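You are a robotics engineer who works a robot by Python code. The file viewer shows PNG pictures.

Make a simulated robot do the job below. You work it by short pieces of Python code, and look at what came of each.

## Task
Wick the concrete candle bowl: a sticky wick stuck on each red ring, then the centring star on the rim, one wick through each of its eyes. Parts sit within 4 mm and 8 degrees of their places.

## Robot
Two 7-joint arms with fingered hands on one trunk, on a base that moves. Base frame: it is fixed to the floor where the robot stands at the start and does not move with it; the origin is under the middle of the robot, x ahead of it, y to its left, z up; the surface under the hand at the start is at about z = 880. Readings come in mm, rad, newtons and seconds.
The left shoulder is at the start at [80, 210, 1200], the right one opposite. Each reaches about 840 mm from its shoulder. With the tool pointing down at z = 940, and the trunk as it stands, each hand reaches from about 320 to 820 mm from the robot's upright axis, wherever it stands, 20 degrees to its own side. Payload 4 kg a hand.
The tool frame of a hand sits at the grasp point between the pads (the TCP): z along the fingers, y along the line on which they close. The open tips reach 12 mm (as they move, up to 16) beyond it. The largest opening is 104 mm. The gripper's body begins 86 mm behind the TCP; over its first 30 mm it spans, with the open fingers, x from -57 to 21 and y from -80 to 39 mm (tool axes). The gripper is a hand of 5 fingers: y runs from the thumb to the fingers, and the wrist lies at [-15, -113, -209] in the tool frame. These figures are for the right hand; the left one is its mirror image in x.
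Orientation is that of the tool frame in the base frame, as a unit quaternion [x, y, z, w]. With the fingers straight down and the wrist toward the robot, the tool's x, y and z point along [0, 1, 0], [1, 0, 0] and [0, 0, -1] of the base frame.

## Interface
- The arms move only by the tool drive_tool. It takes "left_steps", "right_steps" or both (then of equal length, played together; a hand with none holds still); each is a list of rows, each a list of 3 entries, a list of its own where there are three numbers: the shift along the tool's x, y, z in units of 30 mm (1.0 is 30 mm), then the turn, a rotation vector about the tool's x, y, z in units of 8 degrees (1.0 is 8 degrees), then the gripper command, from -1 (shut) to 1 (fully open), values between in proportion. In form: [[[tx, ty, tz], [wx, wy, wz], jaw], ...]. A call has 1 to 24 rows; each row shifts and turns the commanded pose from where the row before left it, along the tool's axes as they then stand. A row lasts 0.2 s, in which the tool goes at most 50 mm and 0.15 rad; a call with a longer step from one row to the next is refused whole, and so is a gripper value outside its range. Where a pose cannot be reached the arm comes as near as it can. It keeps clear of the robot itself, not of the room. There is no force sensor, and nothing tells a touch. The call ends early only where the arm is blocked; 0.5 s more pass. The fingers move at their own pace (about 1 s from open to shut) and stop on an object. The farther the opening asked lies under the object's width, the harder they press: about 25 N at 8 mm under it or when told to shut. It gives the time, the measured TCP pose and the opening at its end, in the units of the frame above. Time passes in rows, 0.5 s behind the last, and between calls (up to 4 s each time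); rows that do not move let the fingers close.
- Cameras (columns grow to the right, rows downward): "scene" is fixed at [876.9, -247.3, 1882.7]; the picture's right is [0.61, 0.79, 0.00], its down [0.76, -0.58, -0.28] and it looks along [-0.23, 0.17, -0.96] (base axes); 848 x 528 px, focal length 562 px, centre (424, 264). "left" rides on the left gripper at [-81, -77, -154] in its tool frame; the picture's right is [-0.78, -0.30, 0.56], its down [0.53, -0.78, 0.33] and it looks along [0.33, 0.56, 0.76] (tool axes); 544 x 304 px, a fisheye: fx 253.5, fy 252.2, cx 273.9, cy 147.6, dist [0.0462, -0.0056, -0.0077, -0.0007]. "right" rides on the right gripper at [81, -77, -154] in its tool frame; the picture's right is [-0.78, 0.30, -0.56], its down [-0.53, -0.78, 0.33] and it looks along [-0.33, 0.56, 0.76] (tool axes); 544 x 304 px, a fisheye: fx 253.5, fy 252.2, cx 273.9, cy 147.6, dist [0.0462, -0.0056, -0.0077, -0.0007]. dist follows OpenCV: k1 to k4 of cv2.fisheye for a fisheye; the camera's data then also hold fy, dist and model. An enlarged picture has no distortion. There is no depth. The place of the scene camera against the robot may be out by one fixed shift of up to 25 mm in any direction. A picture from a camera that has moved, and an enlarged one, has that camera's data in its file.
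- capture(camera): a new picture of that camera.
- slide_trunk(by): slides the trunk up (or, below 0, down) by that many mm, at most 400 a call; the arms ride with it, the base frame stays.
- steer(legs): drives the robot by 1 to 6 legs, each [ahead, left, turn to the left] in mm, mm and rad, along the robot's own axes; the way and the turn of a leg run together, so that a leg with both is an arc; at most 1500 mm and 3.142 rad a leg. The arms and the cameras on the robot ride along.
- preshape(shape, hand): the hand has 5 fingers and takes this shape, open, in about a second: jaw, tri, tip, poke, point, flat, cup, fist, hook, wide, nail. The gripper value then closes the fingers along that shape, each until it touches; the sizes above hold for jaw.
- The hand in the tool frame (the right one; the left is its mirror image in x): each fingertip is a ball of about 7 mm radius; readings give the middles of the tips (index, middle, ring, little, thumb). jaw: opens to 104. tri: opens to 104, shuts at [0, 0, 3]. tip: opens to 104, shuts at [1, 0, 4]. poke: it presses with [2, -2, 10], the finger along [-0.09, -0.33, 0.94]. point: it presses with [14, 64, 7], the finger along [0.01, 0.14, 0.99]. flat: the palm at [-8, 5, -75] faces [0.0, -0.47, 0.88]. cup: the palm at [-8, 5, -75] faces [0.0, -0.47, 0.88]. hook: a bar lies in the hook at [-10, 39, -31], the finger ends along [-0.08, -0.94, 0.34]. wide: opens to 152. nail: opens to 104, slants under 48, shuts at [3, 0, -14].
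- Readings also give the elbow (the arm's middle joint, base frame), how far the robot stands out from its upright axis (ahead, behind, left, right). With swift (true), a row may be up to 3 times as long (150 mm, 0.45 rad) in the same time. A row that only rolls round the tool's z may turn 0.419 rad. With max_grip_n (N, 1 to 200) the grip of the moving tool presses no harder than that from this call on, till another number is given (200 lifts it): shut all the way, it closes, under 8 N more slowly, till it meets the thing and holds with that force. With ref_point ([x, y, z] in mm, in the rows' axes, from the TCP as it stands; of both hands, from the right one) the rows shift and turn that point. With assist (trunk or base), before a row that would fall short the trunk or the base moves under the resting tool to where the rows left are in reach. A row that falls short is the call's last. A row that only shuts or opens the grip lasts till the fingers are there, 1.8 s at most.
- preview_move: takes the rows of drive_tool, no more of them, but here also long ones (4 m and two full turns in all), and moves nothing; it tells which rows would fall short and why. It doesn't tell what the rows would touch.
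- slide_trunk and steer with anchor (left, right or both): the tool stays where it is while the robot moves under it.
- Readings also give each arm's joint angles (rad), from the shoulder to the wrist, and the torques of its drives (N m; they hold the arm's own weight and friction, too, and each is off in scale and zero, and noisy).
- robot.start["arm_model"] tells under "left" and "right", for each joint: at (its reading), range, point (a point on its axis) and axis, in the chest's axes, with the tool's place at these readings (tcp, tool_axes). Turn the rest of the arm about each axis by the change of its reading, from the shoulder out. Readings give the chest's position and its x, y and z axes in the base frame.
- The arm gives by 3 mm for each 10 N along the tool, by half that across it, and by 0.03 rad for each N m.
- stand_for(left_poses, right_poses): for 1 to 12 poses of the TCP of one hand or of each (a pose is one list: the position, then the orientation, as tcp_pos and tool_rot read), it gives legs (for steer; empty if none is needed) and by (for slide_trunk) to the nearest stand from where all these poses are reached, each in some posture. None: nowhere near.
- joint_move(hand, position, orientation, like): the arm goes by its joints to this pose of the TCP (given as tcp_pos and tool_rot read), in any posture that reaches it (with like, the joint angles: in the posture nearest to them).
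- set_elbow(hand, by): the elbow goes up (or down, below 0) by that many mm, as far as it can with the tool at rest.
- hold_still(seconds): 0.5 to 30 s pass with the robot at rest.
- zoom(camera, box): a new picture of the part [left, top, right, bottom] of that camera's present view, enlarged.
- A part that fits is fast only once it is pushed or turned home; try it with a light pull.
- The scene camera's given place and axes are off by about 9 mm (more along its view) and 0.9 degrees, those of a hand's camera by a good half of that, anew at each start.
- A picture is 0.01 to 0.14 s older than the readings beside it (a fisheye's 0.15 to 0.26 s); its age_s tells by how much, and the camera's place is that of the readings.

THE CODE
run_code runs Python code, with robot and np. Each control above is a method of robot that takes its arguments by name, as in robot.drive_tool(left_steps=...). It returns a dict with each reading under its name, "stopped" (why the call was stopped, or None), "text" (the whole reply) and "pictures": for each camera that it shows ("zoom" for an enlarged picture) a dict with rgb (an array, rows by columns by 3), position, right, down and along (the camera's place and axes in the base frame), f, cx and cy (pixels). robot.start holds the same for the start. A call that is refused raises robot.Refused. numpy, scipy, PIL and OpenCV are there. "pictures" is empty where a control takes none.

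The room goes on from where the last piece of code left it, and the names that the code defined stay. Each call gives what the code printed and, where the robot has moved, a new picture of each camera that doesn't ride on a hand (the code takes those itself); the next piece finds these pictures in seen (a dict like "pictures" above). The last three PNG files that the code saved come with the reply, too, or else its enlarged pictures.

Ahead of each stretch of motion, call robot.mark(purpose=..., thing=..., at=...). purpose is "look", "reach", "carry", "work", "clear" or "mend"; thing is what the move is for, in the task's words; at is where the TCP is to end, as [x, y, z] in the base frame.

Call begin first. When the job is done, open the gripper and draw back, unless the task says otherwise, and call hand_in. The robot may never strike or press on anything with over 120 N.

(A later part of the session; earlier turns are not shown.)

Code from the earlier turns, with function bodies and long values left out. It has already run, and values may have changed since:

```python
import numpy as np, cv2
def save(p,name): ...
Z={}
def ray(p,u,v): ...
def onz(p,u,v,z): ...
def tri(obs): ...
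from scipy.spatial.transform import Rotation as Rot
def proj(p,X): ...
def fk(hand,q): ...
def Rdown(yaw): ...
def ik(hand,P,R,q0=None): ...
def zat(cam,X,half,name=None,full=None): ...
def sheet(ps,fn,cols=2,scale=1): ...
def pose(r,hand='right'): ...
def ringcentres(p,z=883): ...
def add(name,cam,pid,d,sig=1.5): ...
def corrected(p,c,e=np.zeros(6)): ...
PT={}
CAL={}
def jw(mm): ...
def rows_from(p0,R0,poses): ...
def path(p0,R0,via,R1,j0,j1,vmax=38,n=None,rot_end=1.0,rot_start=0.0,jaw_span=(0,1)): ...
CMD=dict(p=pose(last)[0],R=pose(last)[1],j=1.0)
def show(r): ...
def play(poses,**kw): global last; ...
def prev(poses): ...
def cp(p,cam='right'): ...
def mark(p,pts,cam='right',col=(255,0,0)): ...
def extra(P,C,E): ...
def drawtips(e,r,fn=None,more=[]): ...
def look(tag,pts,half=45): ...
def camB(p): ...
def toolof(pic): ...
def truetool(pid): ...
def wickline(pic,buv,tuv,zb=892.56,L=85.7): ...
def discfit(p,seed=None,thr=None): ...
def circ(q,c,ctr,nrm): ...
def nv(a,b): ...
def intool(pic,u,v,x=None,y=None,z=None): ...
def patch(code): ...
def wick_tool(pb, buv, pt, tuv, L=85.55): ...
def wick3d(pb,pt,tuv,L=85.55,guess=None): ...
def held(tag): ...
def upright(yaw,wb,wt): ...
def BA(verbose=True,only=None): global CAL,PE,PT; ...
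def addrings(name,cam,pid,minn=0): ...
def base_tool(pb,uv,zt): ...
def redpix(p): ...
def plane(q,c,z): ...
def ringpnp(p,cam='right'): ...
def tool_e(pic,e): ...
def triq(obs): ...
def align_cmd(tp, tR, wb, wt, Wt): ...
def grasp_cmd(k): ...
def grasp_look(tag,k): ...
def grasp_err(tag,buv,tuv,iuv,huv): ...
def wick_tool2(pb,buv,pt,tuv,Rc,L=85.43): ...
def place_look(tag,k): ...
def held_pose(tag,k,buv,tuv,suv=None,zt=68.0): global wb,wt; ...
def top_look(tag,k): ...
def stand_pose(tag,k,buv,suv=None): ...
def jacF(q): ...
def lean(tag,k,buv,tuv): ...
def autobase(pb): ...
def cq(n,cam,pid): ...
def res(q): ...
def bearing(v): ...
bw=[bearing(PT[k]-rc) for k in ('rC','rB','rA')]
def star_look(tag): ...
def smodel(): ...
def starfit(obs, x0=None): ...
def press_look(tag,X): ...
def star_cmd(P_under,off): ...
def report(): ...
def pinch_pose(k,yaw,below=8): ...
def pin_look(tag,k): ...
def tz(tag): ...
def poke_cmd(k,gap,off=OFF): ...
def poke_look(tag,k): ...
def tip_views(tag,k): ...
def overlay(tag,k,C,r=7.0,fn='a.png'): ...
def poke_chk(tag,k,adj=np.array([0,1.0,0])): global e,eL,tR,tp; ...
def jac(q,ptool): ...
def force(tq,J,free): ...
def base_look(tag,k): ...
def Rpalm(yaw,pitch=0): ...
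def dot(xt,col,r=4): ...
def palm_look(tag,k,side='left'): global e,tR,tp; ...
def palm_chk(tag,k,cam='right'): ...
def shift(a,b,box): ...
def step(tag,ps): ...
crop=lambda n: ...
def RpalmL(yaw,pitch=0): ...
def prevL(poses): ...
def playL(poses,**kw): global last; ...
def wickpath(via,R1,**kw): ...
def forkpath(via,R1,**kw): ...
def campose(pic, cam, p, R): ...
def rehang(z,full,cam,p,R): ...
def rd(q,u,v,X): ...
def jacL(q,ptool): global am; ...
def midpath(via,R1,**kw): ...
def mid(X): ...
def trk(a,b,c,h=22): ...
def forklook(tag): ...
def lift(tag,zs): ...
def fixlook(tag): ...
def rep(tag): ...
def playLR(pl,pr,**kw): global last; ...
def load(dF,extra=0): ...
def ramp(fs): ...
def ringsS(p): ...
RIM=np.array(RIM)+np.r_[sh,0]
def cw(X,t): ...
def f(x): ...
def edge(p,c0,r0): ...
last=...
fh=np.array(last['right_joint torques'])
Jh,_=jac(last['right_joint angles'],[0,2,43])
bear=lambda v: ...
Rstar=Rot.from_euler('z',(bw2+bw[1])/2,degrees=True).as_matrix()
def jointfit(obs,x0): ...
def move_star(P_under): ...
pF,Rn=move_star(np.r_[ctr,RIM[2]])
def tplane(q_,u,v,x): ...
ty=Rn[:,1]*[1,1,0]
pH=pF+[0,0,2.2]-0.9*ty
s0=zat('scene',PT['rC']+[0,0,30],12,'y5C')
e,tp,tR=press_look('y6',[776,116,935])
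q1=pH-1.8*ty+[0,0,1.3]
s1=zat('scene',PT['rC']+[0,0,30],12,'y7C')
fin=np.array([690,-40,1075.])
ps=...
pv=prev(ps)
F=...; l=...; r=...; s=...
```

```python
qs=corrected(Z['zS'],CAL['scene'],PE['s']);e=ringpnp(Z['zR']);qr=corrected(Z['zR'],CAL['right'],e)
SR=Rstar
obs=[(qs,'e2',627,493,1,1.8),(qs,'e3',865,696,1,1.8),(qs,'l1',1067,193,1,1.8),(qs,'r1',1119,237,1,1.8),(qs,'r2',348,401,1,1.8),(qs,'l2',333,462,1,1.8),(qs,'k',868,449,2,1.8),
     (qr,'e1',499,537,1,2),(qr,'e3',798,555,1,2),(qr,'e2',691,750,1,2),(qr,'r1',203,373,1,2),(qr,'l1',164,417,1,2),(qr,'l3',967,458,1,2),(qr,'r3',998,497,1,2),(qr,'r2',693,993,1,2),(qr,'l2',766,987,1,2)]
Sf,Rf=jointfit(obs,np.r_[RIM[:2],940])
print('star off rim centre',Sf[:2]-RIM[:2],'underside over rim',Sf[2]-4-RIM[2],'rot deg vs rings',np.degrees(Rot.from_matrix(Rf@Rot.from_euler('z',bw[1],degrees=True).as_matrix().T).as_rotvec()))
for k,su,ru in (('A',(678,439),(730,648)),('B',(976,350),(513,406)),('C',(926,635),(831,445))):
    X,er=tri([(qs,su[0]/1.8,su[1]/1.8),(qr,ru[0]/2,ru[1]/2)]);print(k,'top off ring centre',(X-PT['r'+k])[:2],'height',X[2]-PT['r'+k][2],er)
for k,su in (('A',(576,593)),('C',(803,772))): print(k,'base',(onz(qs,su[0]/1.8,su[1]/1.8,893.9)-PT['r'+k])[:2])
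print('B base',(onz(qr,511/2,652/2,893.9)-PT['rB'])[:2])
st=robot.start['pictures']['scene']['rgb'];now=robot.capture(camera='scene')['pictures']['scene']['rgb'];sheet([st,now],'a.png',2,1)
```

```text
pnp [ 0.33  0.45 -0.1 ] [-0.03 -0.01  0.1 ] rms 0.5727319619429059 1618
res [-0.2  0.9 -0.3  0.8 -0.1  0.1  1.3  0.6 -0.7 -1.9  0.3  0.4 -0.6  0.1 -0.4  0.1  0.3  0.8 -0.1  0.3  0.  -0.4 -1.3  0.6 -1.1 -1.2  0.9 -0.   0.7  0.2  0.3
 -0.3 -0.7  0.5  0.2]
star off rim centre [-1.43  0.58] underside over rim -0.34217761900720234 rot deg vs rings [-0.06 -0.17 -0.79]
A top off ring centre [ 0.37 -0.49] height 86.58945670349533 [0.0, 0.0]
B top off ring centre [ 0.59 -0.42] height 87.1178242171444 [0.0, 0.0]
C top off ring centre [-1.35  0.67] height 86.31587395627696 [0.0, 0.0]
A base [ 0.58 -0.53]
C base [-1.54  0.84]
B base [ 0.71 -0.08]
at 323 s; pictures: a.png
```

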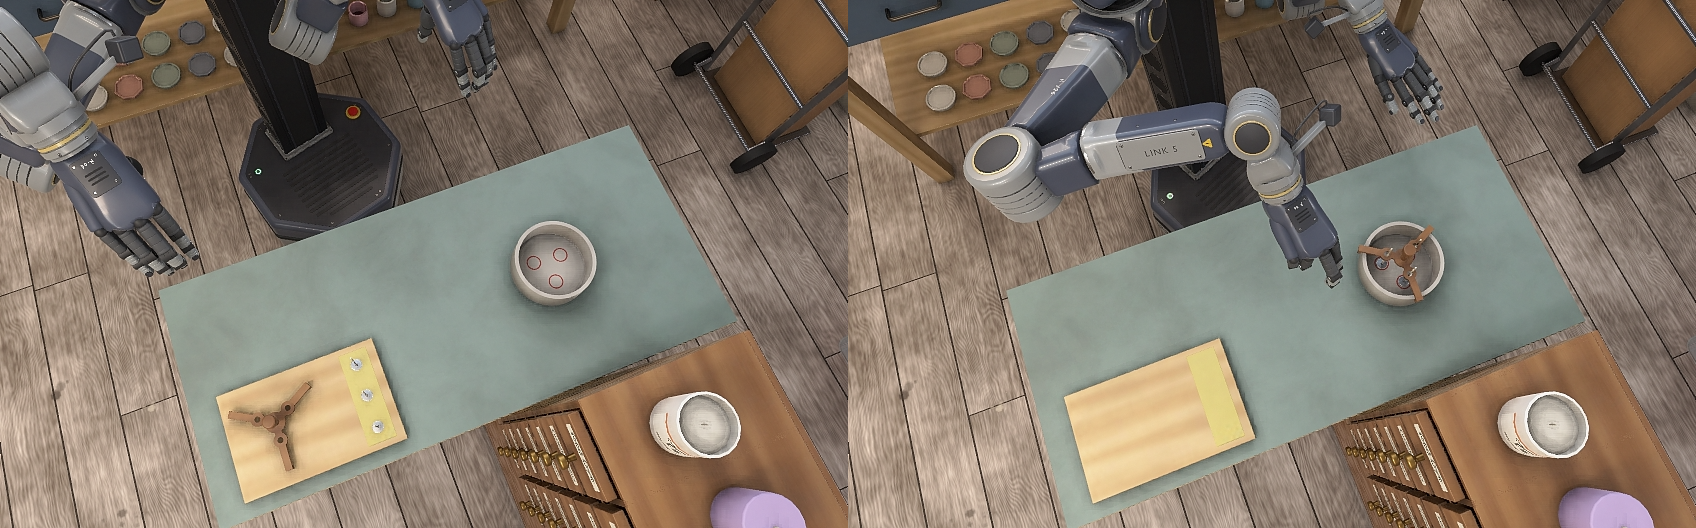

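Request:
hand_in()

```text
Handed in.
```

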